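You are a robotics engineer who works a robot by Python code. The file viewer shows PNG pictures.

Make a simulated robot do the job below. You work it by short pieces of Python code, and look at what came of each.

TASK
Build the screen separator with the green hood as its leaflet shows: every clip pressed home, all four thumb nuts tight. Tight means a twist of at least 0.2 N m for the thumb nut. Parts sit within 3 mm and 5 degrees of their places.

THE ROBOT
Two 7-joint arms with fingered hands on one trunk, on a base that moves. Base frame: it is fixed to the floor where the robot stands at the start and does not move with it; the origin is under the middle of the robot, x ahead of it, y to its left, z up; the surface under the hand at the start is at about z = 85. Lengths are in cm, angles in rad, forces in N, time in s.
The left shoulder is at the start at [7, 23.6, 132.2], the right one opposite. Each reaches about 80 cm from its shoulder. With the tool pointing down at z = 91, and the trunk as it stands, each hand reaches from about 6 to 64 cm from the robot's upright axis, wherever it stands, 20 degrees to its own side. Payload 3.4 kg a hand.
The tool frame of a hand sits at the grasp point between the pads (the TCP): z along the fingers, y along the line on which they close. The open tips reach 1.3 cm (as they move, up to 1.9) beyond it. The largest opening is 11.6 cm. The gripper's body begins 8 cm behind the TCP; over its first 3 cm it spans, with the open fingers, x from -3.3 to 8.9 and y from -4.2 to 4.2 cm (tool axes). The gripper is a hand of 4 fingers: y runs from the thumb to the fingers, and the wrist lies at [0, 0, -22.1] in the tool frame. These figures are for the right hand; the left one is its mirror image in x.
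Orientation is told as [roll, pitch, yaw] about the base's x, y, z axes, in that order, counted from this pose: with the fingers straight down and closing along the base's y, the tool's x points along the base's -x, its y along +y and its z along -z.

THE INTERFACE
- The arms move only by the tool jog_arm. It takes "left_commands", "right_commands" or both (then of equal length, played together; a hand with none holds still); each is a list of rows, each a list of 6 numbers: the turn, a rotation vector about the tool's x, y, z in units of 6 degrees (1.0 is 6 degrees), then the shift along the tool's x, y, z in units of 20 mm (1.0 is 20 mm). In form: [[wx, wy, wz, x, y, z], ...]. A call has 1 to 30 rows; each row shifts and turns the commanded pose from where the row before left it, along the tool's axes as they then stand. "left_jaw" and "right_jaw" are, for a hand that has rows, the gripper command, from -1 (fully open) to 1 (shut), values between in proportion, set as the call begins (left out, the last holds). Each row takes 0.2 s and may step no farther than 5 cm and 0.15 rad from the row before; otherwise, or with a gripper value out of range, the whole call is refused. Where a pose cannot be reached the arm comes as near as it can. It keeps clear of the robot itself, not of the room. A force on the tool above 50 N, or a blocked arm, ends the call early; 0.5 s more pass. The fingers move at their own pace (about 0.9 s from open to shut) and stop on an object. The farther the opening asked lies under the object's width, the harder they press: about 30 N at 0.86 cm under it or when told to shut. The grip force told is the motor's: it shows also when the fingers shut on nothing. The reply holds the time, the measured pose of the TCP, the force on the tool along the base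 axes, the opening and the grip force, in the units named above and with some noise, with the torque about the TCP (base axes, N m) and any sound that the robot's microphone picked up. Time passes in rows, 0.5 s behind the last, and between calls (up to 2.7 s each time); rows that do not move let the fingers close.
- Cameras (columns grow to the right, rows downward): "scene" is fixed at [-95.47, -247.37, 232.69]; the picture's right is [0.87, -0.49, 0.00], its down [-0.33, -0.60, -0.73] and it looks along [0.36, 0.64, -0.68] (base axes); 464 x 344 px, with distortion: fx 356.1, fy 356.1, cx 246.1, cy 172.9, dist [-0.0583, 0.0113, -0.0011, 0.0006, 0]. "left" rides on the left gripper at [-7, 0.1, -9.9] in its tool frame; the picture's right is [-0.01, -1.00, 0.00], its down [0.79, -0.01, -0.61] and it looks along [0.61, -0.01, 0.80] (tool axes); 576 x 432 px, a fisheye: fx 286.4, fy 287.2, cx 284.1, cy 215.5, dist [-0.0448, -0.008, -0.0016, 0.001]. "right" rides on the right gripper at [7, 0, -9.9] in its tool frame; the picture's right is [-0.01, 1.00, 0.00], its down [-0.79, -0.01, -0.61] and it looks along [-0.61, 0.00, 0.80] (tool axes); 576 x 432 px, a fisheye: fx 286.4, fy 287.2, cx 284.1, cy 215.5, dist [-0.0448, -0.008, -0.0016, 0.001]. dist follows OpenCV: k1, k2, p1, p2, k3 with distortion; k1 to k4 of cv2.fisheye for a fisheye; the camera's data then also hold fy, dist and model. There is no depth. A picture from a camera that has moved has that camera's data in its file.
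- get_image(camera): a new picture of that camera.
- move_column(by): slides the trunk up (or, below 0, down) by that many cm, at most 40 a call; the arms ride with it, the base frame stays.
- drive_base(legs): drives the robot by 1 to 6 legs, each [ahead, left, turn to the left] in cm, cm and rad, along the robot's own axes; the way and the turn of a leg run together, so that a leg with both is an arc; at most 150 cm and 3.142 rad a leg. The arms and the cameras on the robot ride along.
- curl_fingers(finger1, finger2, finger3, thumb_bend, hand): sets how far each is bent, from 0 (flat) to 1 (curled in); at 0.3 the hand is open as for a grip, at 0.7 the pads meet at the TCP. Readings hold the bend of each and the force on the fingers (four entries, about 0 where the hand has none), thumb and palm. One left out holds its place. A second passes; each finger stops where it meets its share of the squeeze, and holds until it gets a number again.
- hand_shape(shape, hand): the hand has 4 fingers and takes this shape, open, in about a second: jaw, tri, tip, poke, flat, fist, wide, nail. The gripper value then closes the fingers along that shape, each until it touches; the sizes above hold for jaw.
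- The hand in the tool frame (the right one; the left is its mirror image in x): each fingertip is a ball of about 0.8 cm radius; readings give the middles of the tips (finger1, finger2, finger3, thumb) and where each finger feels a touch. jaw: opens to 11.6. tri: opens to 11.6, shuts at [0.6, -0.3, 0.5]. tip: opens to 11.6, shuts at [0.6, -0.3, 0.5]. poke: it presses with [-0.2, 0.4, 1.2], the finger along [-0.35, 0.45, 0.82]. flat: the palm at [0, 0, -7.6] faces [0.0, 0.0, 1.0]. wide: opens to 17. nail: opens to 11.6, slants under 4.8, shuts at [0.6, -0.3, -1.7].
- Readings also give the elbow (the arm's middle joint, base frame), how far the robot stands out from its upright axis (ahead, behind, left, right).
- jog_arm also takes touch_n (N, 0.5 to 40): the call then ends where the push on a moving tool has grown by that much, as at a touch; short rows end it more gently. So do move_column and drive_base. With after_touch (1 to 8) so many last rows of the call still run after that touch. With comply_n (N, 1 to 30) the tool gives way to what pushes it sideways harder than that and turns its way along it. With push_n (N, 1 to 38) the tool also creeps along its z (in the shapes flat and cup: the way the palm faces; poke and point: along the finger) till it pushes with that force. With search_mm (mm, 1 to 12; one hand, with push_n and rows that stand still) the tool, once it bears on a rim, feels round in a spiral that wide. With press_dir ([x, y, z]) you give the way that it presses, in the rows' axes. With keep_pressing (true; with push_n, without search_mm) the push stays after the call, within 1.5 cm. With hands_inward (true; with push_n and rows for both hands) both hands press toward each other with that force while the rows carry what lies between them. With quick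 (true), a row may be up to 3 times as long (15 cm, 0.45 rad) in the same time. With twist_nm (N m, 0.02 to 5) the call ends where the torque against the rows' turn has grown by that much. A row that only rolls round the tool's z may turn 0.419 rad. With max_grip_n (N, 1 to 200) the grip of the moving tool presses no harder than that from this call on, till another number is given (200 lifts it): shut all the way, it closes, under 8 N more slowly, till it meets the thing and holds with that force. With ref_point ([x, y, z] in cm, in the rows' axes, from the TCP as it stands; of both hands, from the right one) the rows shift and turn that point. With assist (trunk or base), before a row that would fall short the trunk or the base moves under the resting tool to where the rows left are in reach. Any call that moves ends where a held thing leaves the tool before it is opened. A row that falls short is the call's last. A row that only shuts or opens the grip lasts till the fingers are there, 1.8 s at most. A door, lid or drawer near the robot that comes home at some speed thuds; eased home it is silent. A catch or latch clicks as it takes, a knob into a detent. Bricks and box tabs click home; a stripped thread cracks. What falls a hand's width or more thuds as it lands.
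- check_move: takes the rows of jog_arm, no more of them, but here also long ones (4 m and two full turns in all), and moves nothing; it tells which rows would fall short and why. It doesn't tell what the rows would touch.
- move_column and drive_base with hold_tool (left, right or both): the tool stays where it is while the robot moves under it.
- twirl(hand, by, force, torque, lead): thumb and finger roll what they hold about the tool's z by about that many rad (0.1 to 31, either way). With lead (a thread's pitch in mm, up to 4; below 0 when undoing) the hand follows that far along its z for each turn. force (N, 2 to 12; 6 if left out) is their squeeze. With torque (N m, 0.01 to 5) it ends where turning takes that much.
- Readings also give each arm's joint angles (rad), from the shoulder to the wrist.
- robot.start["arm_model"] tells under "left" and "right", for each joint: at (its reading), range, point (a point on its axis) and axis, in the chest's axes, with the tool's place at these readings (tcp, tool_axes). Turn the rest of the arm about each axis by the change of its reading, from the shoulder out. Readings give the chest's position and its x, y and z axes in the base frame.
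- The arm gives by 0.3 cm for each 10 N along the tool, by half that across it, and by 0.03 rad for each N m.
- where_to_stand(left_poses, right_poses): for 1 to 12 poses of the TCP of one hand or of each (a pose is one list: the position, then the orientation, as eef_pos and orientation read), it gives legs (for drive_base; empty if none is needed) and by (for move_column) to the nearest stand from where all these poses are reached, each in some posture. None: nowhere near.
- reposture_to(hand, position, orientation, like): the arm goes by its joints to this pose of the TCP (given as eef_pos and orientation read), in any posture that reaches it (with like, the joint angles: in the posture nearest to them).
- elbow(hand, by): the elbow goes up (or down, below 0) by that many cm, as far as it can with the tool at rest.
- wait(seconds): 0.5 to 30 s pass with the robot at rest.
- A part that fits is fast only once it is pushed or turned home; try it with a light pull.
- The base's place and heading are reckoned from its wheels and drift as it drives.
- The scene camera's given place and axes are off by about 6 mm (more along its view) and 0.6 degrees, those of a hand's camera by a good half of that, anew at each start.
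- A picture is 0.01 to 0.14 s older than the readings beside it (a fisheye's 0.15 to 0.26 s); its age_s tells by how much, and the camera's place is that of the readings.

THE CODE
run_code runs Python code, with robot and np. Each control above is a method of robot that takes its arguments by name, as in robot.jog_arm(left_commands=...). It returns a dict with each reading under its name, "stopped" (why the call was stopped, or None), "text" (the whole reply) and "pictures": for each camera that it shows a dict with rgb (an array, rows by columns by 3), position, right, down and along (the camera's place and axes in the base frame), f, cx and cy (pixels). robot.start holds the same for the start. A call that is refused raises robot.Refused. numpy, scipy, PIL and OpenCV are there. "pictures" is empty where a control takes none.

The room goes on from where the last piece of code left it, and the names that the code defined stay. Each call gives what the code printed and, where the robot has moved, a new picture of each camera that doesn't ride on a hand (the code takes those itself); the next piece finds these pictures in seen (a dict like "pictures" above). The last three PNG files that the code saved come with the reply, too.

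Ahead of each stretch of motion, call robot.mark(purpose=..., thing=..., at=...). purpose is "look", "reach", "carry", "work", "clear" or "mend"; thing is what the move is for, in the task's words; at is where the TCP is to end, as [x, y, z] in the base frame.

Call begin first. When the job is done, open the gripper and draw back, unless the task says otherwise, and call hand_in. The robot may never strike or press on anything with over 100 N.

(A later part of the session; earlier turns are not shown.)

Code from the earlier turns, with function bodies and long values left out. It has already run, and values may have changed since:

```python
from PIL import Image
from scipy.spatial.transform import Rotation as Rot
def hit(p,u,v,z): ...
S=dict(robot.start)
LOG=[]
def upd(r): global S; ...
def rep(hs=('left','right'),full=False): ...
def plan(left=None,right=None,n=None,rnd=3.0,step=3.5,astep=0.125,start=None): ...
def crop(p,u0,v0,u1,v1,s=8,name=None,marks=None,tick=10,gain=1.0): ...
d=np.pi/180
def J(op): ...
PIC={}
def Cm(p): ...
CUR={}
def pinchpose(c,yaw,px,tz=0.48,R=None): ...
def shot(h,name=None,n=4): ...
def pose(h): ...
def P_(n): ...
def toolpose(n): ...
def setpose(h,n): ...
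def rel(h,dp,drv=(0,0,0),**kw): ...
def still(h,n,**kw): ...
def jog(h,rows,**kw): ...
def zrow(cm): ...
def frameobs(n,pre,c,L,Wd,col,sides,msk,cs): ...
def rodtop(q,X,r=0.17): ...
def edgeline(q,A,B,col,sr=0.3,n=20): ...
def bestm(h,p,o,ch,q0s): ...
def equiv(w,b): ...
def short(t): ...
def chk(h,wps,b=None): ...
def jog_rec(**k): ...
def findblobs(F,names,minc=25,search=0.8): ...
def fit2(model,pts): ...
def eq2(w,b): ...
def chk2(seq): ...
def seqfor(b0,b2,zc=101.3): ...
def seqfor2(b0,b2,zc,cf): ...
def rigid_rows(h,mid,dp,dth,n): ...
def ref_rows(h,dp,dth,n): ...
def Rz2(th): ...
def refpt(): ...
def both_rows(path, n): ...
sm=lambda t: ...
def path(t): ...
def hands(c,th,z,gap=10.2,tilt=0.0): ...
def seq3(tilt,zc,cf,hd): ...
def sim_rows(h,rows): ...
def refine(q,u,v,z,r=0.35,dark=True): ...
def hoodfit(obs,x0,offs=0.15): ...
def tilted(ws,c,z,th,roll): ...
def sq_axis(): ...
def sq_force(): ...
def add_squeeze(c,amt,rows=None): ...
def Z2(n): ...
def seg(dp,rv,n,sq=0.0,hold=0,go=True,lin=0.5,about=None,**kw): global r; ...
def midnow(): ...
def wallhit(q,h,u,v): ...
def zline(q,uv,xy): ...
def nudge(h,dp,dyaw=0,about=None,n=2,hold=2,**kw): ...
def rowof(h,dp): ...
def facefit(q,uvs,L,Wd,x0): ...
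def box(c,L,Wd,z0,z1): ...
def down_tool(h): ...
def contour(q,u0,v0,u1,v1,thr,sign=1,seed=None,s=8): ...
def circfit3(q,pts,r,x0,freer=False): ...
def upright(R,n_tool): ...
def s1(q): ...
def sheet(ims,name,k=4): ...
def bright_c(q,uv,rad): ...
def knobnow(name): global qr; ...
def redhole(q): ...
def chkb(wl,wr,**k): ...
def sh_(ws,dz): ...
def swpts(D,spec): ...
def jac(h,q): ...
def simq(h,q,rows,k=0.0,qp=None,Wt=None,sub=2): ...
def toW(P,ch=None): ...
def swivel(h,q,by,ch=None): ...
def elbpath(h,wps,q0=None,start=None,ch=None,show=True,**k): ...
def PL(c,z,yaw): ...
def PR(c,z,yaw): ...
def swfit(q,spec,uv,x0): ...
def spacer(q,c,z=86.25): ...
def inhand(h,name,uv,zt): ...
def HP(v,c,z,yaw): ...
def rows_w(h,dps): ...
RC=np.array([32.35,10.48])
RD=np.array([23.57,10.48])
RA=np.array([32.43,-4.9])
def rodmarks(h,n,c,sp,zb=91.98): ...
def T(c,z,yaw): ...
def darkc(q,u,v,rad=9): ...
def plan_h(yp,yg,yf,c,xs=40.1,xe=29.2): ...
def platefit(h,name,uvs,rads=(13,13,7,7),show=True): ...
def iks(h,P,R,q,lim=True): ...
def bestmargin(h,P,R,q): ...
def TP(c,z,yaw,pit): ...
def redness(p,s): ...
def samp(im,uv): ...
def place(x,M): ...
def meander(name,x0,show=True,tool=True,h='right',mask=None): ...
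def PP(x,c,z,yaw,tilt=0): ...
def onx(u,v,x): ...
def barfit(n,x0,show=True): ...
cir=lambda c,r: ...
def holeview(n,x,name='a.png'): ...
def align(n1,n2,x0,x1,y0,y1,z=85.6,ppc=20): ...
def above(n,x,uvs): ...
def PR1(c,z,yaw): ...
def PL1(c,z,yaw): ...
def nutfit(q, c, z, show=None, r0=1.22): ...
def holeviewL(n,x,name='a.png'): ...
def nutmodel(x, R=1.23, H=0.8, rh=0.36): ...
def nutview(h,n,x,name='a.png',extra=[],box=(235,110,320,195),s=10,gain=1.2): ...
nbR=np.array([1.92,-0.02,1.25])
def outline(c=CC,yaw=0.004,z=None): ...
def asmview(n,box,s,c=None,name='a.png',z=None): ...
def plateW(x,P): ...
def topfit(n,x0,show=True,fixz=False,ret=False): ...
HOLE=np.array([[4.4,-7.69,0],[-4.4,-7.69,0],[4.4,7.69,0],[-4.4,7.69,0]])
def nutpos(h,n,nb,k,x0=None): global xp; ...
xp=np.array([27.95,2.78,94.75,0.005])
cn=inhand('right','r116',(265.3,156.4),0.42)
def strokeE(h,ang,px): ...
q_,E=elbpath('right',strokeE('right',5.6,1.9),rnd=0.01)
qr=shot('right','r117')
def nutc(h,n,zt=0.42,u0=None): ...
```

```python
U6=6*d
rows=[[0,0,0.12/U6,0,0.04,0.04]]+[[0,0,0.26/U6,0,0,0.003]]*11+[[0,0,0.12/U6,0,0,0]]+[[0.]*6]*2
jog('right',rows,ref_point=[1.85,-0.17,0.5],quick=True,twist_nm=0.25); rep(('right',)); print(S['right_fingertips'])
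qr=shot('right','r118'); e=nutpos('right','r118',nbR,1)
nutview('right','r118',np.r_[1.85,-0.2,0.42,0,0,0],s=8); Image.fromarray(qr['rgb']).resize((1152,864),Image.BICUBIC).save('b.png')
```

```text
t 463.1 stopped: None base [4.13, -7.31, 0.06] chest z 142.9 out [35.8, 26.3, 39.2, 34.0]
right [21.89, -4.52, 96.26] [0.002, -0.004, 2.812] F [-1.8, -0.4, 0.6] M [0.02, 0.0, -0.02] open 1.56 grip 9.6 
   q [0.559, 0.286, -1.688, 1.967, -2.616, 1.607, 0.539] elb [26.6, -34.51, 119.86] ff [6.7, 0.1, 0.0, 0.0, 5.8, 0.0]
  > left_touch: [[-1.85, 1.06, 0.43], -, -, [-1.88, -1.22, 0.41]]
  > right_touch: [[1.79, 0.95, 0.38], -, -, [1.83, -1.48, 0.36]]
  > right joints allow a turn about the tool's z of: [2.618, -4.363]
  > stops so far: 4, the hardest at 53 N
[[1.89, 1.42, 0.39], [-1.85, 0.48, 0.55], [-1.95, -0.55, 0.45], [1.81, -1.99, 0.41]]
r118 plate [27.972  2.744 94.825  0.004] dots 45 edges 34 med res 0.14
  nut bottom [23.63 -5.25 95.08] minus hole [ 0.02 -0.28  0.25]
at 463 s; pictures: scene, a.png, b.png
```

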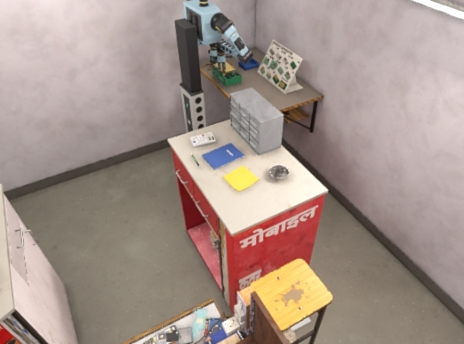

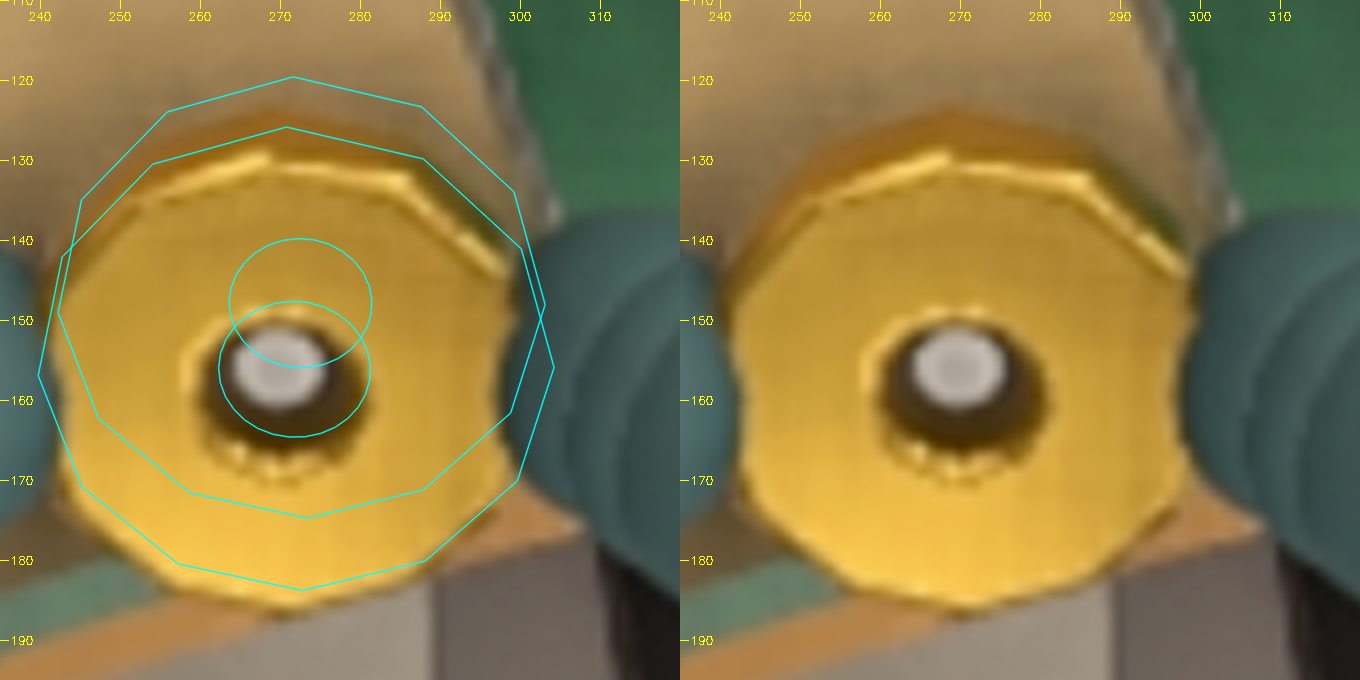

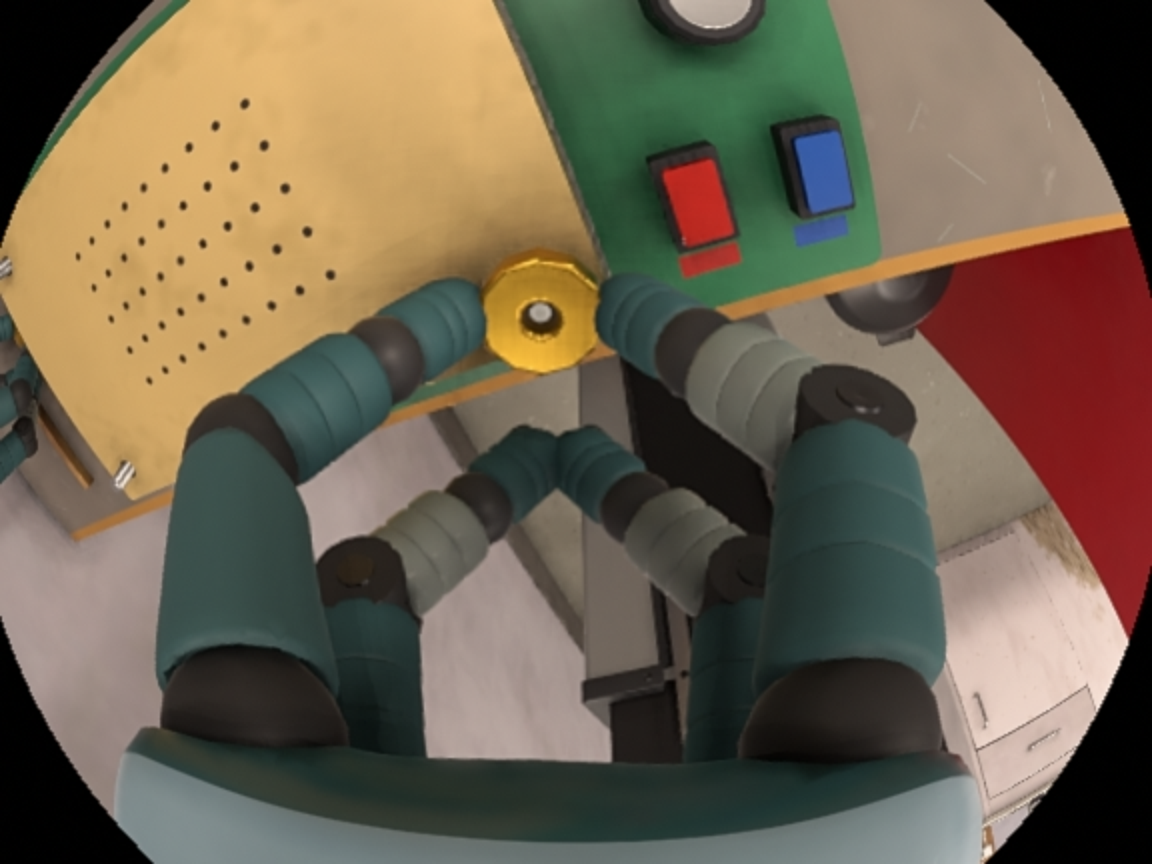

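```python
rows=[[0,0,0.14/U6,0,0,0.01]]+[[0,0,0.3/U6,0,0,0.003]]*7+[[0,0,0.14/U6,0,0,0]]+[[0.]*6]*2
jog('right',rows,ref_point=[1.76,-0.26,0.5],quick=True,twist_nm=0.25); rep(('right',)); print(S['right_fingertips'])
qr=shot('right','r119'); e=nutpos('right','r119',nbR,1)
ims=[crop(PIC[n][2],250,135,295,180,s=9,gain=1.2) for n in ('r117','r118','r119')]; Image.fromarray(np.hstack(ims)).save('a.png'); Image.fromarray(qr['rgb']).resize((1152,864),Image.BICUBIC).save('b.png')
```

```text
t 466.0 stopped: None base [4.13, -7.31, 0.06] chest z 142.87 out [35.8, 26.3, 39.3, 33.3]
right [25.19, -3.89, 96.12] [0.0, 0.002, 0.422] F [2.4, 1.6, 0.7] M [0.04, -0.02, 0.02] open 1.48 grip 9.3 
   q [0.403, 0.272, -1.466, 1.902, -2.71, 1.665, 2.71] elb [23.6, -34.34, 118.17] ff [8.2, 0.0, 0.0, 0.0, 7.9, 0.0]
  > left_touch: [[-1.81, 1.06, 0.35], -, -, [-1.82, -1.29, 0.46]]
  > right_touch: [[1.82, 0.85, 0.35], -, -, [2.0, -1.46, 0.44]]
  > right joints allow a turn about the tool's z of: [0.349, -6.283]
  > stops so far: 4, the hardest at 53 N
[[1.89, 1.42, 0.39], [-1.85, 0.48, 0.55], [-1.95, -0.55, 0.45], [1.91, -1.99, 0.37]]
r119 plate [27.925  2.817 94.791 -0.002] dots 8 edges 38 med res 0.19
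  nut bottom [23.39 -4.65 94.91] minus hole [-0.12  0.21  0.12]
at 466 s; pictures: scene, a.png, b.png
```

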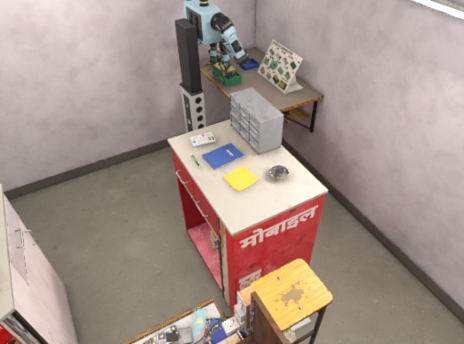

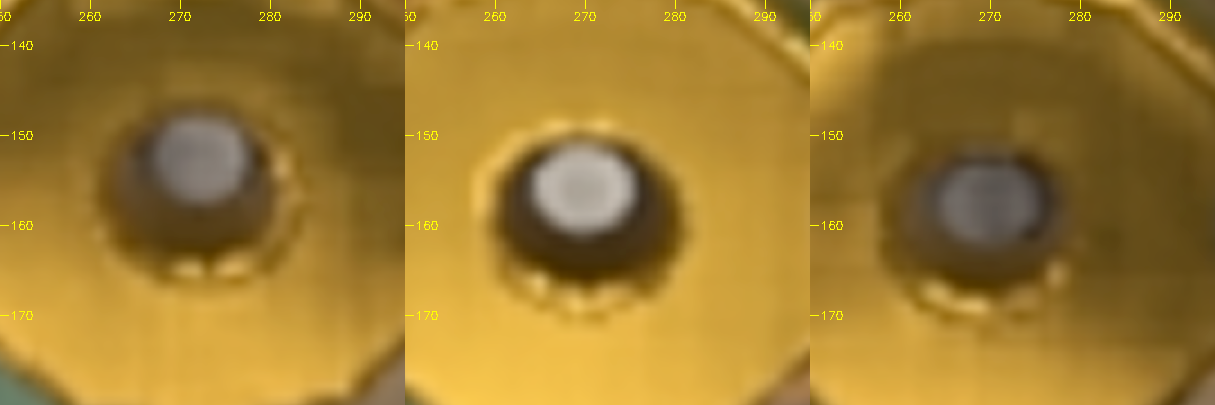

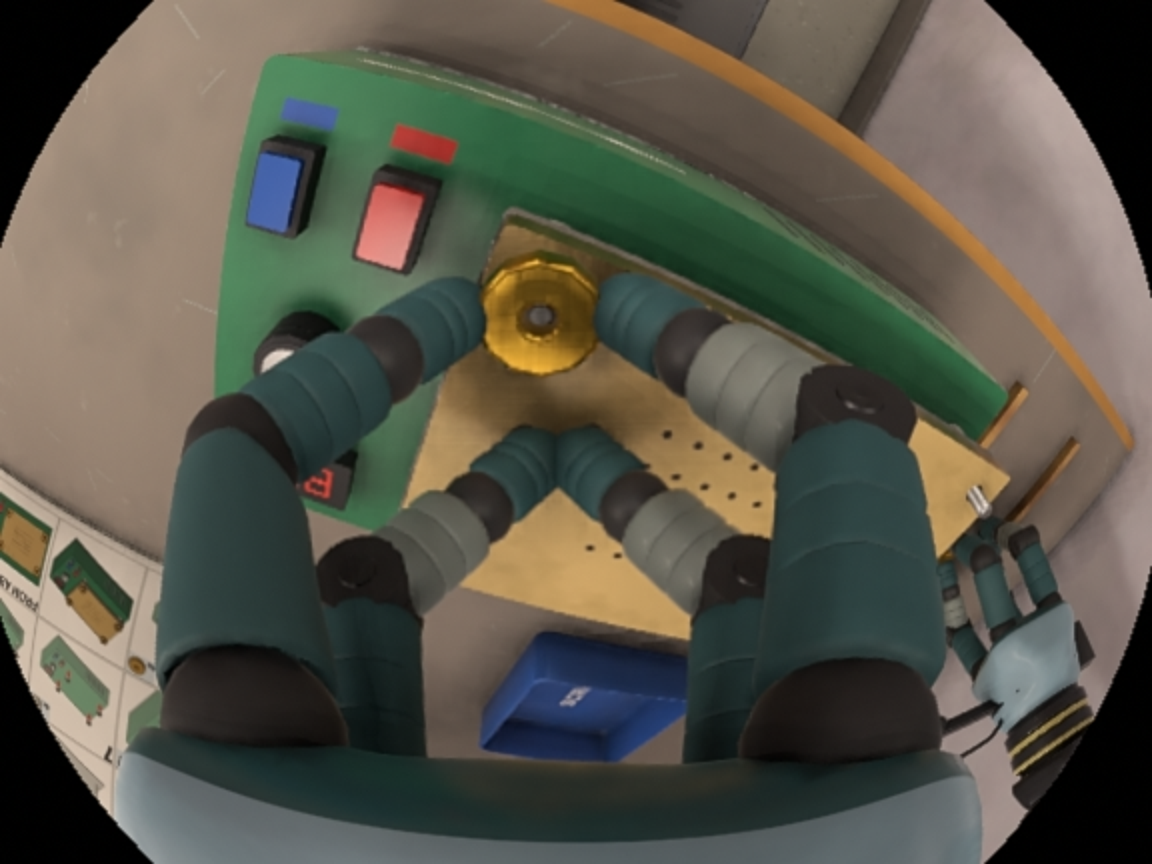

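```python
def arc(c,z,y0_,y1_,px,step=17):
    n=max(2,int(abs(y1_-y0_)/step)+1); return [pinchpose([c[0],c[1],z],a*d,px,0.45) for a in np.linspace(y0_,y1_,n)]
def chkrows(h,wps,**k):
    c=plan(**{h:wps},**k); N=len(c[h+'_commands'])
    if N>30: c=plan(**{h:wps},step=3.5*N/27,astep=.125*N/27,rnd=0.3)
    return short(robot.check_move(**c)['text'])
pl,Rl=pose('left')
for nm,c in (('C',RC),('D',RD),('A',RA)):
    for ys in (20,-10,-45):
        w=[(pl+[0,0,6],Rl),PL1([32,20],98.5,(ys-45)/2),PL1(c,98.5,ys),PL1(c,95.7,ys)]
        print(nm,ys,chkrows('left',w)[:80]); q_,E=elbpath('left',w)
    q_,E=elbpath('left',w+arc(c,95.7,-45,-300,-1.9),rnd=0.3,show=False); k=len(E); print('   arc elbow',E[-36::5].round(0).tolist(),q_.round(2))
```

```text
C 20 OK
  elbow max y 20.6 end [  0.5   3.8 120.4] q [-0.53 -0.46 -0.08  2.14 -0.44 -1.59  1.67] margin -0.07 j2
C -10 OK
  elbow max y 20.6 end [ -0.2   8.6 118.5] q [-0.5  -0.27 -0.13  2.15 -0.29 -1.65  1.29] margin 0.13 j2
C -45 OK
  elbow max y 20.6 end [  0.4  14.6 117. ] q [-0.45 -0.04 -0.19  2.14 -0.12 -1.71  0.86] margin 0.21 j6
   arc elbow [[1.0, 16.0, 117.0], [3.0, 22.0, 117.0], [6.0, 26.0, 117.0], [9.0, 29.0, 118.0], [12.0, 31.0, 120.0], [14.0, 33.0, 121.0], [16.0, 34.0, 122.0], [17.0, 35.0, 124.0]] [ 0.37  0.81 -1.2   2.11  0.62 -1.46 -2.54]
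D 20 OK
  elbow max y 20.6 end [ -7.2   3.1 125.9] q [-0.92 -0.47 -0.15  2.33 -0.41 -1.4   1.65] margin -0.07 j2
D -10 OK
  elbow max y 20.6 end [ -8.5   8.3 123.9] q [-0.88 -0.26 -0.17  2.34 -0.3  -1.48  1.28] margin 0.09 j4
D -45 OK
  elbow max y 20.6 end [ -8.2  14.8 121.9] q [-0.81 -0.01 -0.21  2.34 -0.16 -1.54  0.86] margin 0.09 j4
   arc elbow [[-8.0, 17.0, 121.0], [-5.0, 23.0, 120.0], [-1.0, 28.0, 120.0], [3.0, 32.0, 121.0], [6.0, 34.0, 121.0], [9.0, 35.0, 122.0], [11.0, 36.0, 123.0], [12.0, 37.0, 124.0]] [ 0.16  0.92 -1.27  2.31  0.4  -1.45 -2.4 ]
A 20  row 13, 14, 15 (row 13: the arm would meet the robot's body; short by 3.3 cm an
  elbow max y 20.6 end [  0.7   0.  122.9] q [-0.57 -0.59 -0.44  1.86 -0.71 -1.49  2.04] margin -0.19 j2
A -10  row 11, 12, 13 (row 11: the arm would meet the robot's body; short by 2.0 cm an
  elbow max y 20.6 end [  1.    3.8 120.2] q [-0.49 -0.42 -0.49  1.89 -0.57 -1.59  1.62] margin -0.03 j2
A -45  row 11, 12 (row 11: the arm would meet the other arm; short by 0.8 cm and 0.0 r
  elbow max y 20.6 end [  2.7   8.4 117.6] q [-0.37 -0.24 -0.56  1.9  -0.39 -1.68  1.15] margin 0.16 j2
   arc elbow [[4.0, 10.0, 117.0], [7.0, 14.0, 116.0], [11.0, 17.0, 115.0], [14.0, 19.0, 116.0], [18.0, 20.0, 117.0], [20.0, 21.0, 118.0], [23.0, 22.0, 119.0], [25.0, 23.0, 121.0]] [ 0.61  0.31 -1.49  1.81  0.63 -1.56 -2.25]
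at 466 s; pictures: scene
```

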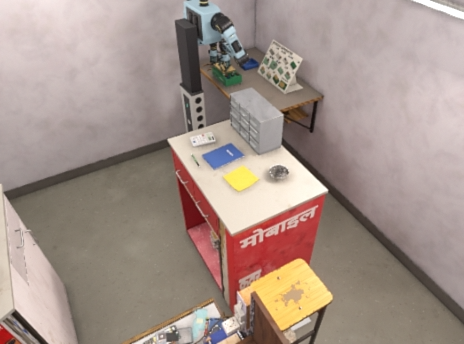

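```python
def turnrows(ang,p,dz=0,step=0.3,pre=None):
    n=int(np.ceil(abs(ang)/step))+1; w_=np.r_[0.5,np.ones(n-2),0.5] if n>2 else np.ones(n); A=w_/w_.sum()*ang; rows=[]
    for i,a in enumerate(A):
        t=np.array([p[0],p[1],0])-Rot.from_rotvec([0,0,a]).as_matrix()@np.array([p[0],p[1],0]); t[2]=dz*a/ang
        rows.append([0,0,a/U6]+list(t/2))
    return rows
def addshift(rows,k,v):
    for i in k: rows[i]=list(np.array(rows[i])+np.r_[0,0,0,np.array(v)/2/len(k)])
    return rows
cn=inhand('right','r119',(268.7,159.3),0.42); print(cn)
nbL=inhand('left','l105',(280.2,153.3),0.42)+[0,0,0.83]; print(nbL)
Rw=[[0.]*6,[0,0,0,(cn[0]-1.9)/2,cn[1]/2,-0.12]]+turnrows(-5.9,[1.9,0],step=0.42)+[[0,0,0,0,0,0.12]]+[[0.]*6]*2
pl,Rl=pose('left'); CUR['left']=(pl-[0,0,0.08],Rl,S['time'])
wl=[(pl+[0,0,5],Rl),HP(nbL,[32.2,20],97.8,-28),HP(nbL,RC,97.8,-10),HP(nbL,RC,96.5,-10)]
Lw=plan(left=wl,n=len(Rw)-3)['left_commands']+[[0.]*6]*3; print(len(Rw),len(Lw))
print(short(robot.check_move(left_commands=Lw,right_commands=Rw)['text']))
robot.mark(purpose='work',thing='thumb nut on rod B (new grip); second nut to rod C',at=[25.5,-5,96.2])
upd(robot.jog_arm(left_commands=Lw,right_commands=[[float(x) for x in r] for r in Rw],right_jaw=J(3.7),quick=True)); rep()
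ql=shot('left','l106'); qr=shot('right','r120')
a=crop(ql,220,95,345,215,s=5); b=crop(qr,220,95,345,215,s=5); Image.fromarray(np.hstack([a,b])).save('a.png'); Image.fromarray(np.hstack([ql['rgb'],qr['rgb']])).save('b.png')
```

```text
[ 1.73067617 -0.31890683  0.42      ]
[-1.80731663 -0.09563362  1.25      ]
21 21
OK
t 470.6 stopped: None base [4.13, -7.31, 0.06] chest z 142.84 out [40.1, 26.3, 29.7, 29.6]
left [30.49, 10.82, 97.81] [0.0, -0.003, -0.171] F [-0.1, 0.9, -0.8] M [0.0, -0.01, 0.0] open 1.5 grip 8.1 
   q [-0.482, -0.154, -0.182, 2.201, -0.222, -1.735, 1.395] elb [-0.07, 11.37, 117.57] ff [6.7, 0.0, 0.0, 0.0, 6.6, 0.1]
right [25.72, -4.84, 96.33] [0.006, 0.001, 0.042] F [1.2, 0.2, 0.5] M [0.03, -0.01, -0.01] open 3.7 grip 0.0 
   q [1.463, -0.098, -2.353, 1.927, -2.023, 0.906, -2.47] elb [38.47, -24.24, 137.91] ff [0.9, 0.0, 0.1, 0.1, 0.0, 0.0]
  > left_touch: [[-1.85, 0.92, 0.43], -, -, [-1.82, -1.26, 0.48]]
  > right_touch: [[1.86, 2.99, 1.44], -, -, -]
  > left joints allow a turn about the tool's z of: [5.585, 0.0]
  > right joints allow a turn about the tool's z of: [6.283, -0.698]
  > stops so far: 4, the hardest at 53 N
at 471 s; pictures: scene, a.png, b.png
```

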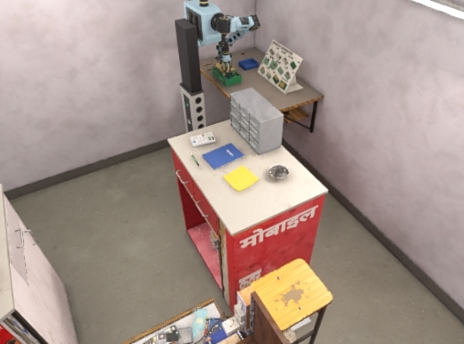

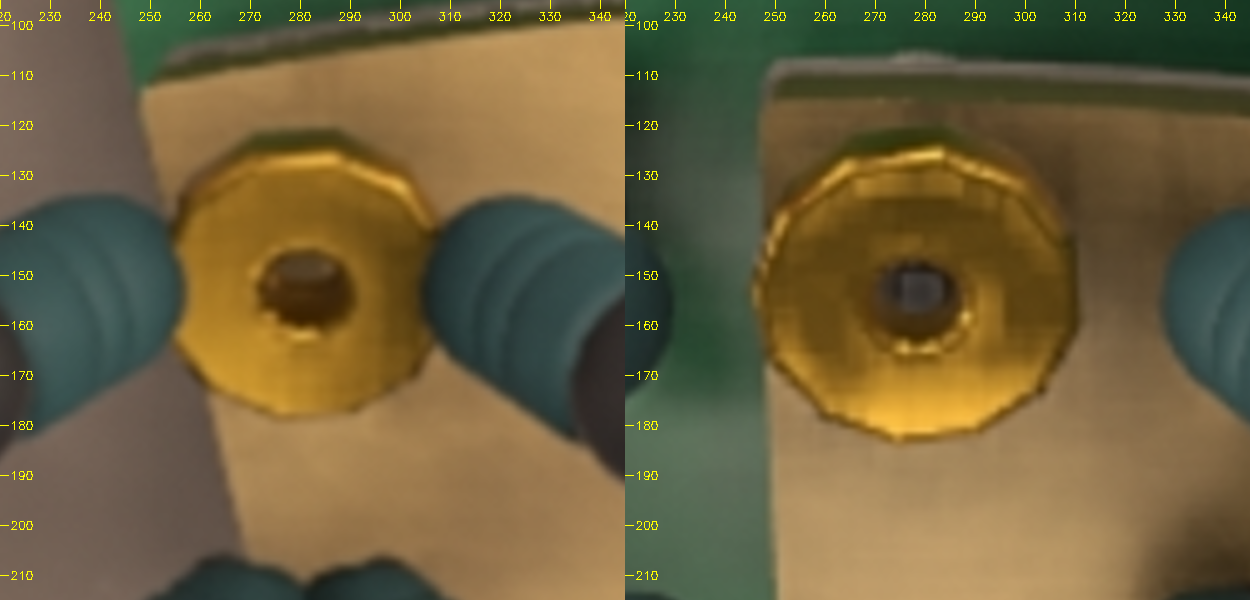

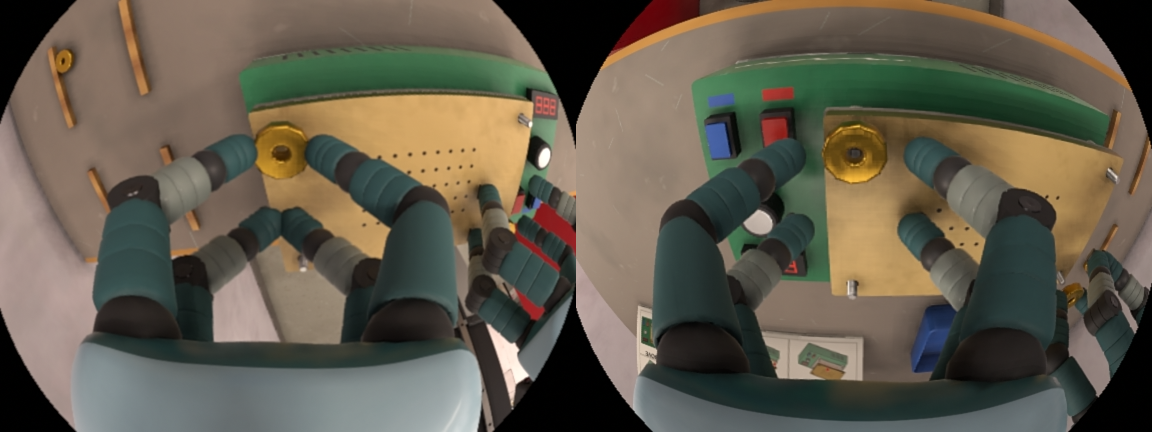

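```python
nbL=inhand('left','l106',(280.5,152.8),0.42)+[0,0,0.83]; print(nbL)
e=nutpos('left','l106',nbL,2); xpl=xp.copy(); q=P_('l106'); print('rod tops seen',hit(q,303,268.3,xp[2]+1.05),plateW(xp,HOLE)[3])
e=nutpos('right','r120',np.array([1.93,0.04,1.2]),1)
a=nutview('left','l106',np.r_[nbL-[0,0,0.83],0,0,15*d],s=6,name=None); b=crop(q,283,245,323,285,s=510/40); Image.fromarray(np.hstack([a,b[:510]])).save('a.png')
```

```text
[-1.82989463 -0.10771044  1.25      ]
l106 plate [27.99   2.857 94.796  0.007] dots 17 edges 68 med res 0.17
  nut bottom [32.29 10.39 96.51] minus hole [-0.05 -0.19  1.72]
rod tops seen [23.73664461 10.44961576 95.84585798] [23.53696688 10.51694773 94.79585798]
r120 plate [28.     2.791 94.881  0.   ] dots 4 edges 56 med res 0.16
  nut bottom [23.73 -4.88 95.06] minus hole [0.13 0.02 0.18]
at 471 s; pictures: a.png
```

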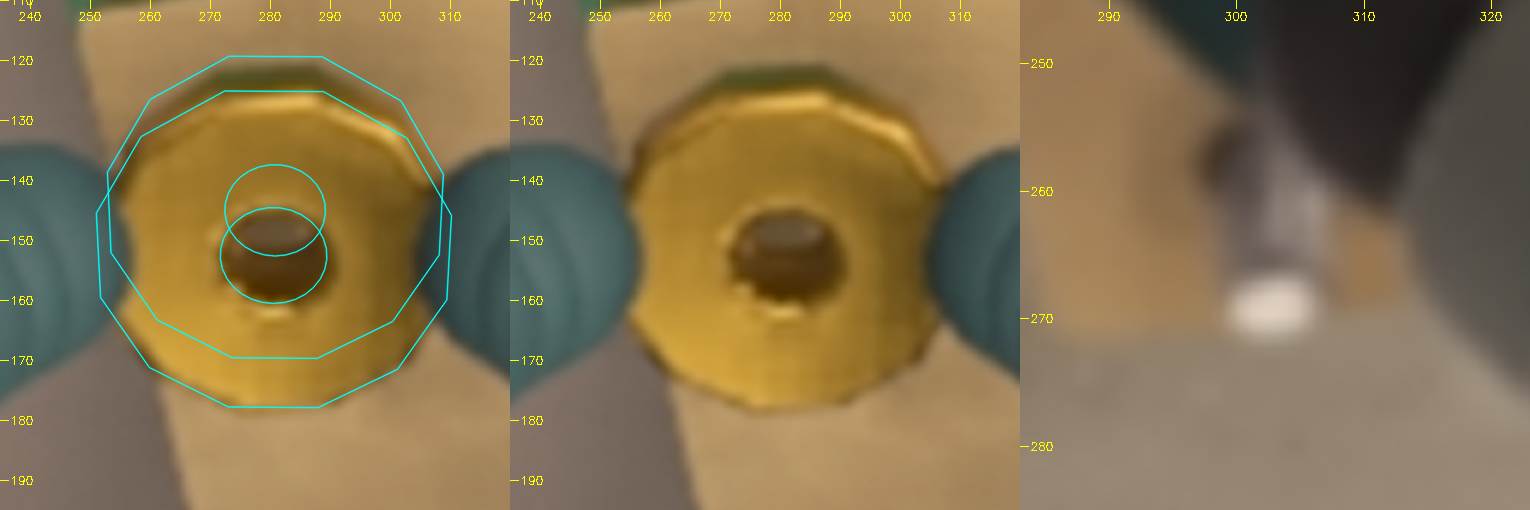

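```python
robot.mark(purpose='work',thing='thumb nut on rod B',at=S['right_eef_pos'])
jog('right',[[0,0,0,0.015,0.02,-0.02]]+[[0.]*6]*2,right_jaw=1,max_grip_n=12); rep(('right',)); print(S['right_fingertips'])
jog('right',turnrows(5.8,[1.9,0],dz=0.06,step=0.32)+[[0.]*6]*2,quick=True,twist_nm=0.16); rep(('right',)); print(S['right_fingertips'])
qr=shot('right','r121')
ims=[crop(PIC[n][2],240,115,315,190,s=7,gain=1.2) for n in ('r120','r121')]; Image.fromarray(np.hstack(ims)).save('a.png')
```

```text
t 472.5 stopped: None base [4.13, -7.31, 0.06] chest z 142.84 out [40.1, 26.3, 29.6, 29.6]
right [25.67, -4.82, 96.32] [0.004, 0.001, 0.04] F [0.9, 0.4, 0.2] M [0.0, -0.01, -0.05] open 1.62 grip 10.1 
   q [1.461, -0.098, -2.353, 1.925, -2.021, 0.908, -2.468] elb [38.47, -24.24, 137.91] ff [6.3, 0.1, 0.1, 0.1, 5.8, 0.0]
  > left_touch: [[-1.68, 1.02, 0.47], -, -, [-1.86, -1.3, 0.35]]
  > right_touch: [[2.01, 1.2, 0.37], -, -, [1.8, -1.19, 0.4]]
  > right joints allow a turn about the tool's z of: [6.283, -0.698]
  > stops so far: 4, the hardest at 53 N
[[1.96, 1.89, 0.43], [-1.87, 0.3, 0.19], [-1.93, -0.89, 0.35], [1.88, -1.74, 0.4]]
t 477.5 stopped: None base [4.13, -7.31, 0.06] chest z 143.05 out [37.0, 26.3, 29.7, 33.4]
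right [25.32, -3.97, 96.15] [0.003, 0.001, 0.517] F [-2.2, 3.6, 0.1] M [0.05, 0.03, -0.03] open 1.53 grip 11.9 
   q [0.459, 0.279, -1.511, 1.897, -2.663, 1.635, 2.653] elb [24.7, -34.42, 119.1] ff [14.6, 0.0, 0.1, 0.0, 8.7, 0.0]
  > left_touch: [[-1.9, 0.91, 0.29], -, -, [-1.93, -1.42, 0.37]]
  > right_touch: [[1.86, 1.41, 0.59], -, -, [1.79, -1.1, 0.41]]
  > right joints allow a turn about the tool's z of: [0.524, -6.283]
  > stops so far: 4, the hardest at 53 N
[[1.84, 1.72, 0.34], [-1.9, 0.17, 0.17], [-1.9, -0.64, 0.37], [1.82, -1.7, 0.42]]
at 478 s; pictures: scene, a.png
```

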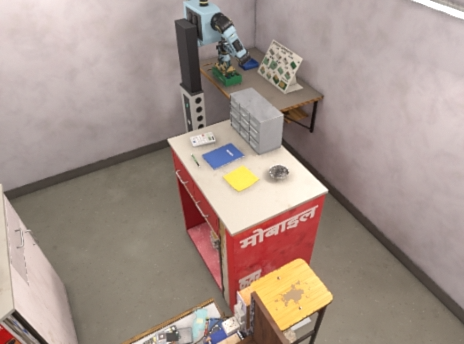

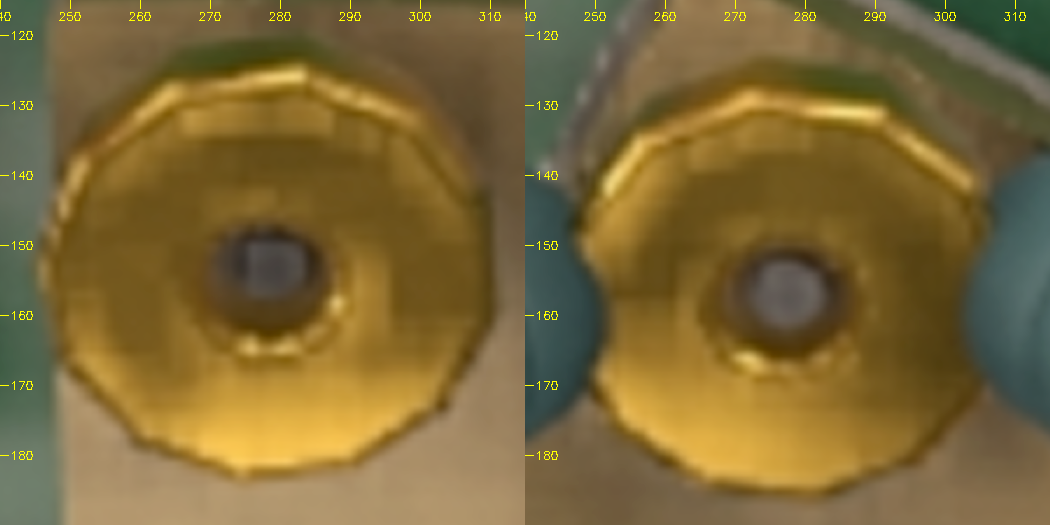

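```python
cn=inhand('right','r121',(276.7,158),0.4); print(cn)
def backrows(cn,px,ang,lift=0.3,down=0.2,step=0.42,extra=(0,0)):
    return [[0,0,0,0,0,-0.05],[0,0,0,(cn[0]-px)/2+extra[0]/2,cn[1]/2+extra[1]/2,-lift/2+0.05]]+turnrows(-ang,[px,0],step=step)+[[0,0,0,0,0,down/2]]+[[0.]*6]*2
Rw=backrows(cn,1.9,5.85,extra=(0,-0.06))
Lw=[[0.]*6]*(len(Rw)-7)+rows_w('left',[[0.03,0.06,-0.1],[0.02,0.05,-0.15],[0,0,-0.1],[0,0,-0.05]])+[[0.]*6]*3
robot.mark(purpose='work',thing='thumb nut on rod B (new grip); second nut to rod C',at=[25.6,-4.9,96.25])
upd(robot.jog_arm(left_commands=[[float(x) for x in r] for r in Lw],right_commands=[[float(x) for x in r] for r in Rw],right_jaw=J(3.7),quick=True)); rep()
ql=shot('left','l107'); qr=shot('right','r122'); xp=xpl.copy(); e=nutpos('left','l107',nbL,2); nutpos('right','r122',np.array([1.9,0,1.25]),1)
a=crop(ql,220,95,345,215,s=5); b=crop(qr,220,95,345,215,s=5); Image.fromarray(np.hstack([a,b])).save('a.png')
```

```text
[ 1.7906733  -0.01253932  0.4       ]
t 481.9 stopped: None base [4.13, -7.31, 0.06] chest z 143.01 out [40.1, 26.3, 29.7, 29.4]
left [30.71, 10.9, 97.5] [0.0, -0.003, -0.172] F [0.4, -0.1, 0.4] M [-0.02, -0.01, -0.03] open 1.33 grip 7.7 
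   q [-0.482, -0.154, -0.176, 2.183, -0.218, -1.717, 1.395] elb [-0.21, 11.14, 117.81] ff [4.9, 0.1, 0.1, 0.1, 4.6, 0.1]
right [25.64, -4.74, 96.19] [-0.001, 0.006, 0.091] F [-0.8, -0.7, -0.4] M [0.0, -0.03, -0.01] open 3.65 grip 0.1 
   q [1.477, -0.124, -2.367, 1.909, -1.995, 0.881, -2.522] elb [38.57, -23.55, 138.81] ff [0.0, 0.0, 0.1, 0.0, 0.1, 0.0]
  > left_touch: [[-1.82, 0.97, 0.24], -, -, [-1.88, -1.29, 0.42]]
  > left joints allow a turn about the tool's z of: [5.585, 0.0]
  > right joints allow a turn about the tool's z of: [6.283, -0.698]
  > stops so far: 4, the hardest at 53 N
l107 plate [28.087  2.969 94.783  0.005] dots 19 edges 65 med res 0.16
  nut bottom [32.4  10.48 96.24] minus hole [-0.04 -0.2   1.45]
r122 plate [27.98   2.796 94.772  0.001] dots 2 edges 55 med res 0.14
  nut bottom [23.79 -4.88 94.97] minus hole [0.21 0.01 0.2 ]
at 482 s; pictures: scene, a.png
```

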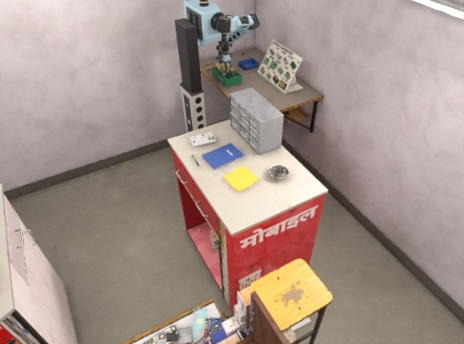

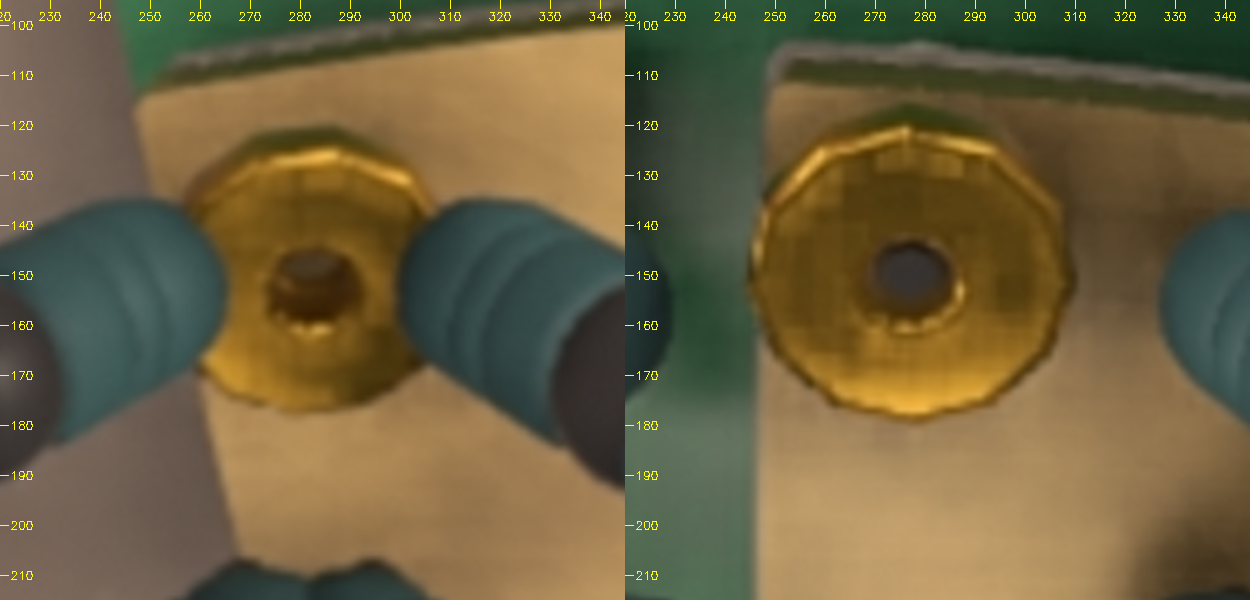

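```python
for l in LOG[-12:]: print(l['time'],l['left_bend'],l['left_opening'],l['left_finger forces'][:5],l['left_fingertips'][0],l['left_fingertips'][3],l['left_touch'][0] if l.get('left_touch') else None)
ql=shot('left','l107b'); a=crop(ql,220,95,345,215,s=5); b=crop(PIC['l106'][2],220,95,345,215,s=5); Image.fromarray(np.hstack([b,a])).save('a.png')
```

```text
448.2 [0.57, 0.58, 0.58, 0.58] 3.55 [0.5, 0.4, 0.2, 0.0, 0.8] [-1.9, 2.64, 0.54] [-1.84, -2.58, 0.56] [-1.64, 2.87, 1.41]
449.6 [0.63, 0.71, 0.7, 0.61] 1.48 [0.4, 3.7, 0.1, 0.1, 0.5] [-1.94, 1.8, 0.52] [-1.91, -1.94, 0.33] [-1.82, 1.08, 0.59]
451.7 [0.64, 0.72, 0.71, 0.62] 1.5 [6.4, 0.0, 0.0, 0.0, 6.5] [-1.89, 1.62, 0.44] [-1.89, -1.79, 0.4] [-1.83, 1.09, 0.37]
453.0 [0.64, 0.72, 0.71, 0.62] 1.5 [6.4, 0.1, 0.0, 0.0, 6.4] [-1.89, 1.62, 0.44] [-1.89, -1.79, 0.4] [-1.8, 1.05, 0.38]
458.4 [0.65, 0.72, 0.71, 0.62] 1.5 [6.6, 0.0, 0.0, 0.1, 6.5] [-1.89, 1.62, 0.44] [-1.89, -1.79, 0.4] [-1.78, 0.97, 0.33]
459.5 [0.65, 0.72, 0.71, 0.62] 1.5 [6.5, 0.0, 0.0, 0.0, 6.6] [-1.89, 1.62, 0.44] [-1.89, -1.79, 0.4] [-1.7, 1.03, 0.42]
463.1 [0.65, 0.72, 0.71, 0.62] 1.5 [6.6, 0.0, 0.1, 0.0, 6.5] [-1.89, 1.62, 0.44] [-1.89, -1.79, 0.4] [-1.85, 1.06, 0.43]
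466.0 [0.65, 0.72, 0.71, 0.62] 1.5 [6.5, 0.0, 0.1, 0.1, 6.6] [-1.89, 1.62, 0.44] [-1.89, -1.79, 0.4] [-1.81, 1.06, 0.35]
470.6 [0.65, 0.72, 0.71, 0.62] 1.5 [6.7, 0.0, 0.0, 0.0, 6.6] [-1.89, 1.62, 0.44] [-1.89, -1.79, 0.4] [-1.85, 0.92, 0.43]
472.5 [0.66, 0.73, 0.71, 0.62] 1.43 [5.5, 0.0, 0.1, 0.1, 5.5] [-1.92, 1.39, 0.36] [-1.87, -1.7, 0.44] [-1.68, 1.02, 0.47]
477.5 [0.67, 0.73, 0.71, 0.63] 1.37 [4.9, 0.1, 0.0, 0.0, 4.9] [-1.86, 1.31, 0.29] [-1.83, -1.67, 0.33] [-1.9, 0.91, 0.29]
481.9 [0.67, 0.73, 0.71, 0.63] 1.33 [4.9, 0.1, 0.1, 0.1, 4.6] [-1.86, 1.31, 0.29] [-1.93, -1.63, 0.34] [-1.82, 0.97, 0.24]
at 482 s; pictures: a.png
```

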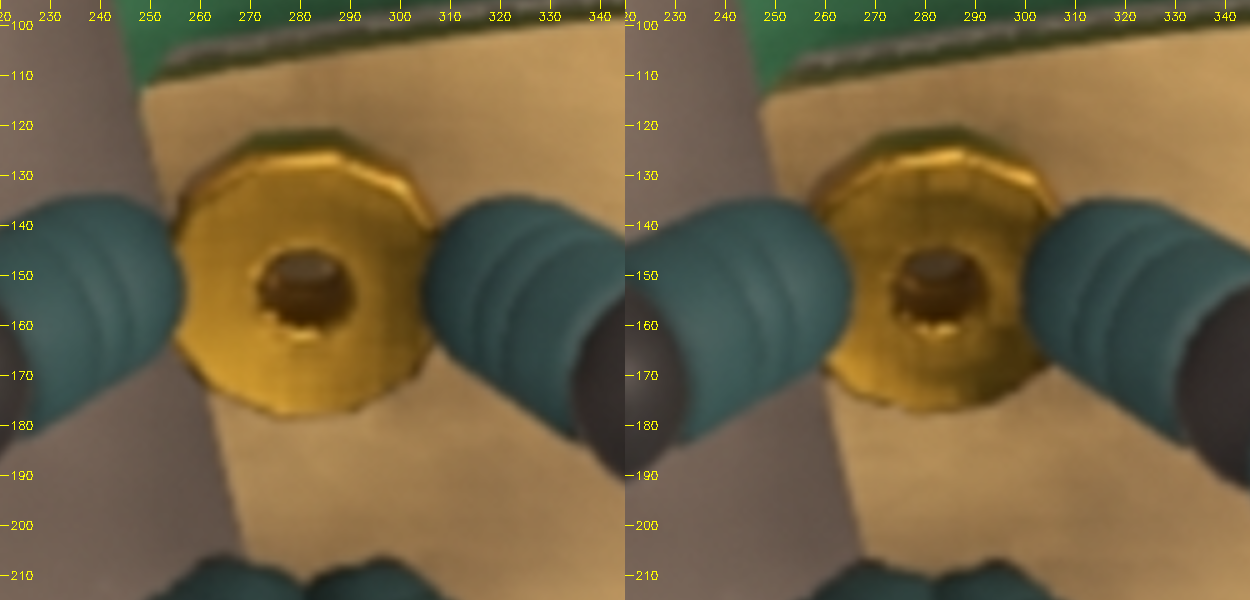

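```python
cn=inhand('right','r122',(277,150.3),0.4); print(cn)
Lw=rows_w('left',[[0.02,0.1,-0.05],[0,0.06,-0.1]]+[[0,0,-0.14]]*8)
Rw=[[0,0,0,(cn[0]-1.9)/2,cn[1]/2,0]]+[[0.]*6]*9
robot.mark(purpose='carry',thing='second thumb nut onto rod C',at=[30.7,11,96.5])
upd(robot.jog_arm(left_commands=[[float(x) for x in r] for r in Lw],touch_n=3)); rep(('left',)); print(S['left_fingertips'])
ql=shot('left','l108'); e=nutpos('left','l108',nbL,2)
crop(ql,220,95,345,215,s=7,name='a.png');
```

```text
[2.1129882  0.00597255 0.4       ]
t 483.1 stopped: stopped in row 4 (left hand): the held thing left the tool; the commanded pose is now the measured one base [4.13, -7.31, 0.06] chest z 143.02 out [40.0, 26.3, 29.6, 29.5]
left [30.6, 11.02, 97.63] [-0.001, -0.008, -0.171] F [-0.2, 0.6, 6.3] M [0.04, -0.13, 0.03] open 0.06 grip 0.1 
   q [-0.482, -0.15, -0.169, 2.185, -0.213, -1.714, 1.391] elb [-0.14, 11.79, 118.07] ff [3.5, 0.0, 0.0, 0.0, 2.3, 0.0]
  > left_touch: [[-1.67, 0.86, 1.36], -, -, [-1.62, -1.06, 1.4]]
  > left joints allow a turn about the tool's z of: [5.585, 0.0]
  > stops so far: 4, the hardest at 53 N
  > stopped in row 4 (left hand): the held thing left the tool; the commanded pose is now the measured one
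[[-1.91, 0.83, 0.44], [1.9, 0.57, 0.48], [1.92, -0.59, 0.46], [-1.89, -1.03, 0.36]]
l108 plate [28.075  2.831 94.991  0.005] dots 22 edges 64 med res 0.17
  nut bottom [32.42 10.57 96.3 ] minus hole [-0.02  0.03  1.31]
at 483 s; pictures: scene, a.png
```

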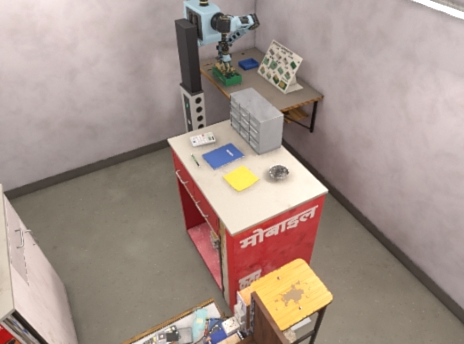

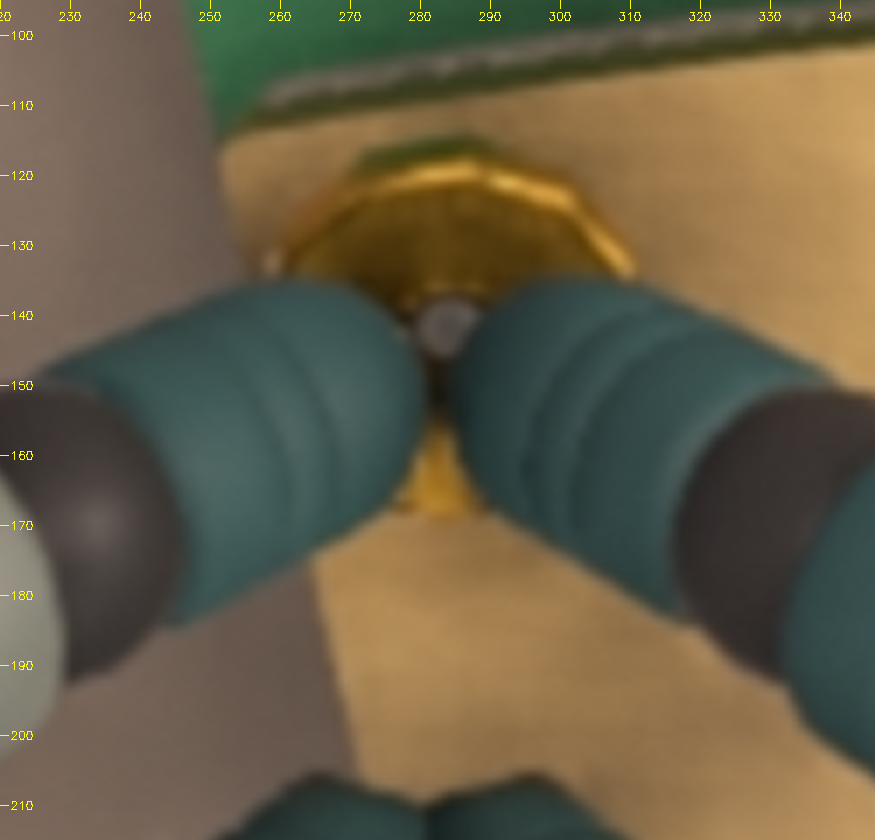

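```python
cl=inhand('left','l108',(284,142),1.62); print(cl)
Lw=[[0,0,0,0,0,-0.1],[0,0,0,(cl[0]+1.9)/2,cl[1]/2,0],[0.]*6,[0,0,0,0,0,0.25],[0,0,0,0,0,0.25],[0,0,0,0,0,0.1],[0.]*6,[0.]*6]
Rw=[[0,0,0,(cn[0]-1.9)/2*0.8,cn[1]/2,0]]+[[0.]*6]*7
robot.mark(purpose='mend',thing='second thumb nut on rod C (new grip)',at=[30.6,11,96.6])
upd(robot.jog_arm(left_commands=Lw,right_commands=Rw,left_jaw=J(3.7),right_jaw=1,max_grip_n=12)); rep(); print(S['left_fingertips'],S['right_fingertips'])
ql=shot('left','l109'); qr=shot('right','r123'); e=nutpos('left','l109',np.array([-1.9,0,1.25]),2)
a=crop(ql,220,95,345,215,s=5); b=crop(qr,220,95,345,215,s=5); Image.fromarray(np.hstack([a,b])).save('a.png')
```

```text
[-1.80731367 -0.24491926  1.62      ]
t 485.3 stopped: None base [4.13, -7.31, 0.06] chest z 143.01 out [40.1, 26.3, 29.6, 29.4]
left [30.63, 10.85, 96.38] [0.0, -0.002, -0.173] F [0.2, 1.0, 0.0] M [-0.03, -0.01, 0.04] open 5.42 grip 0.0 
   q [-0.482, -0.154, -0.169, 2.147, -0.215, -1.681, 1.398] elb [-0.06, 11.41, 117.88] ff [0.0, 0.0, 0.0, 0.1, 0.0, 0.1]
right [25.49, -4.77, 96.14] [-0.001, 0.006, 0.091] F [-0.4, 0.1, 1.1] M [0.05, -0.03, 0.02] open 1.46 grip 11.7 
   q [1.475, -0.126, -2.368, 1.915, -2.002, 0.885, -2.512] elb [38.57, -23.43, 138.28] ff [10.9, 0.0, 0.1, 0.0, 11.2, 0.1]
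  > right_touch: [[1.85, 1.34, 0.35], -, -, [1.95, -1.2, 0.34]]
  > left joints allow a turn about the tool's z of: [5.585, 0.0]
  > right joints allow a turn about the tool's z of: [6.283, -0.698]
  > stops so far: 4, the hardest at 53 N
[[-1.88, 3.53, 0.51], [1.84, 3.46, 0.47], [1.91, -3.45, 0.54], [-1.93, -3.4, 0.47]] [[1.9, 1.79, 0.41], [-1.87, 0.47, 0.45], [-1.88, -0.44, 0.43], [1.74, -1.71, 0.46]]
l109 plate [28.075  2.853 94.752  0.005] dots 13 edges 70 med res 0.2
  nut bottom [32.49 10.4  95.1 ] minus hole [ 0.06 -0.16  0.35]
at 485 s; pictures: scene, a.png
```

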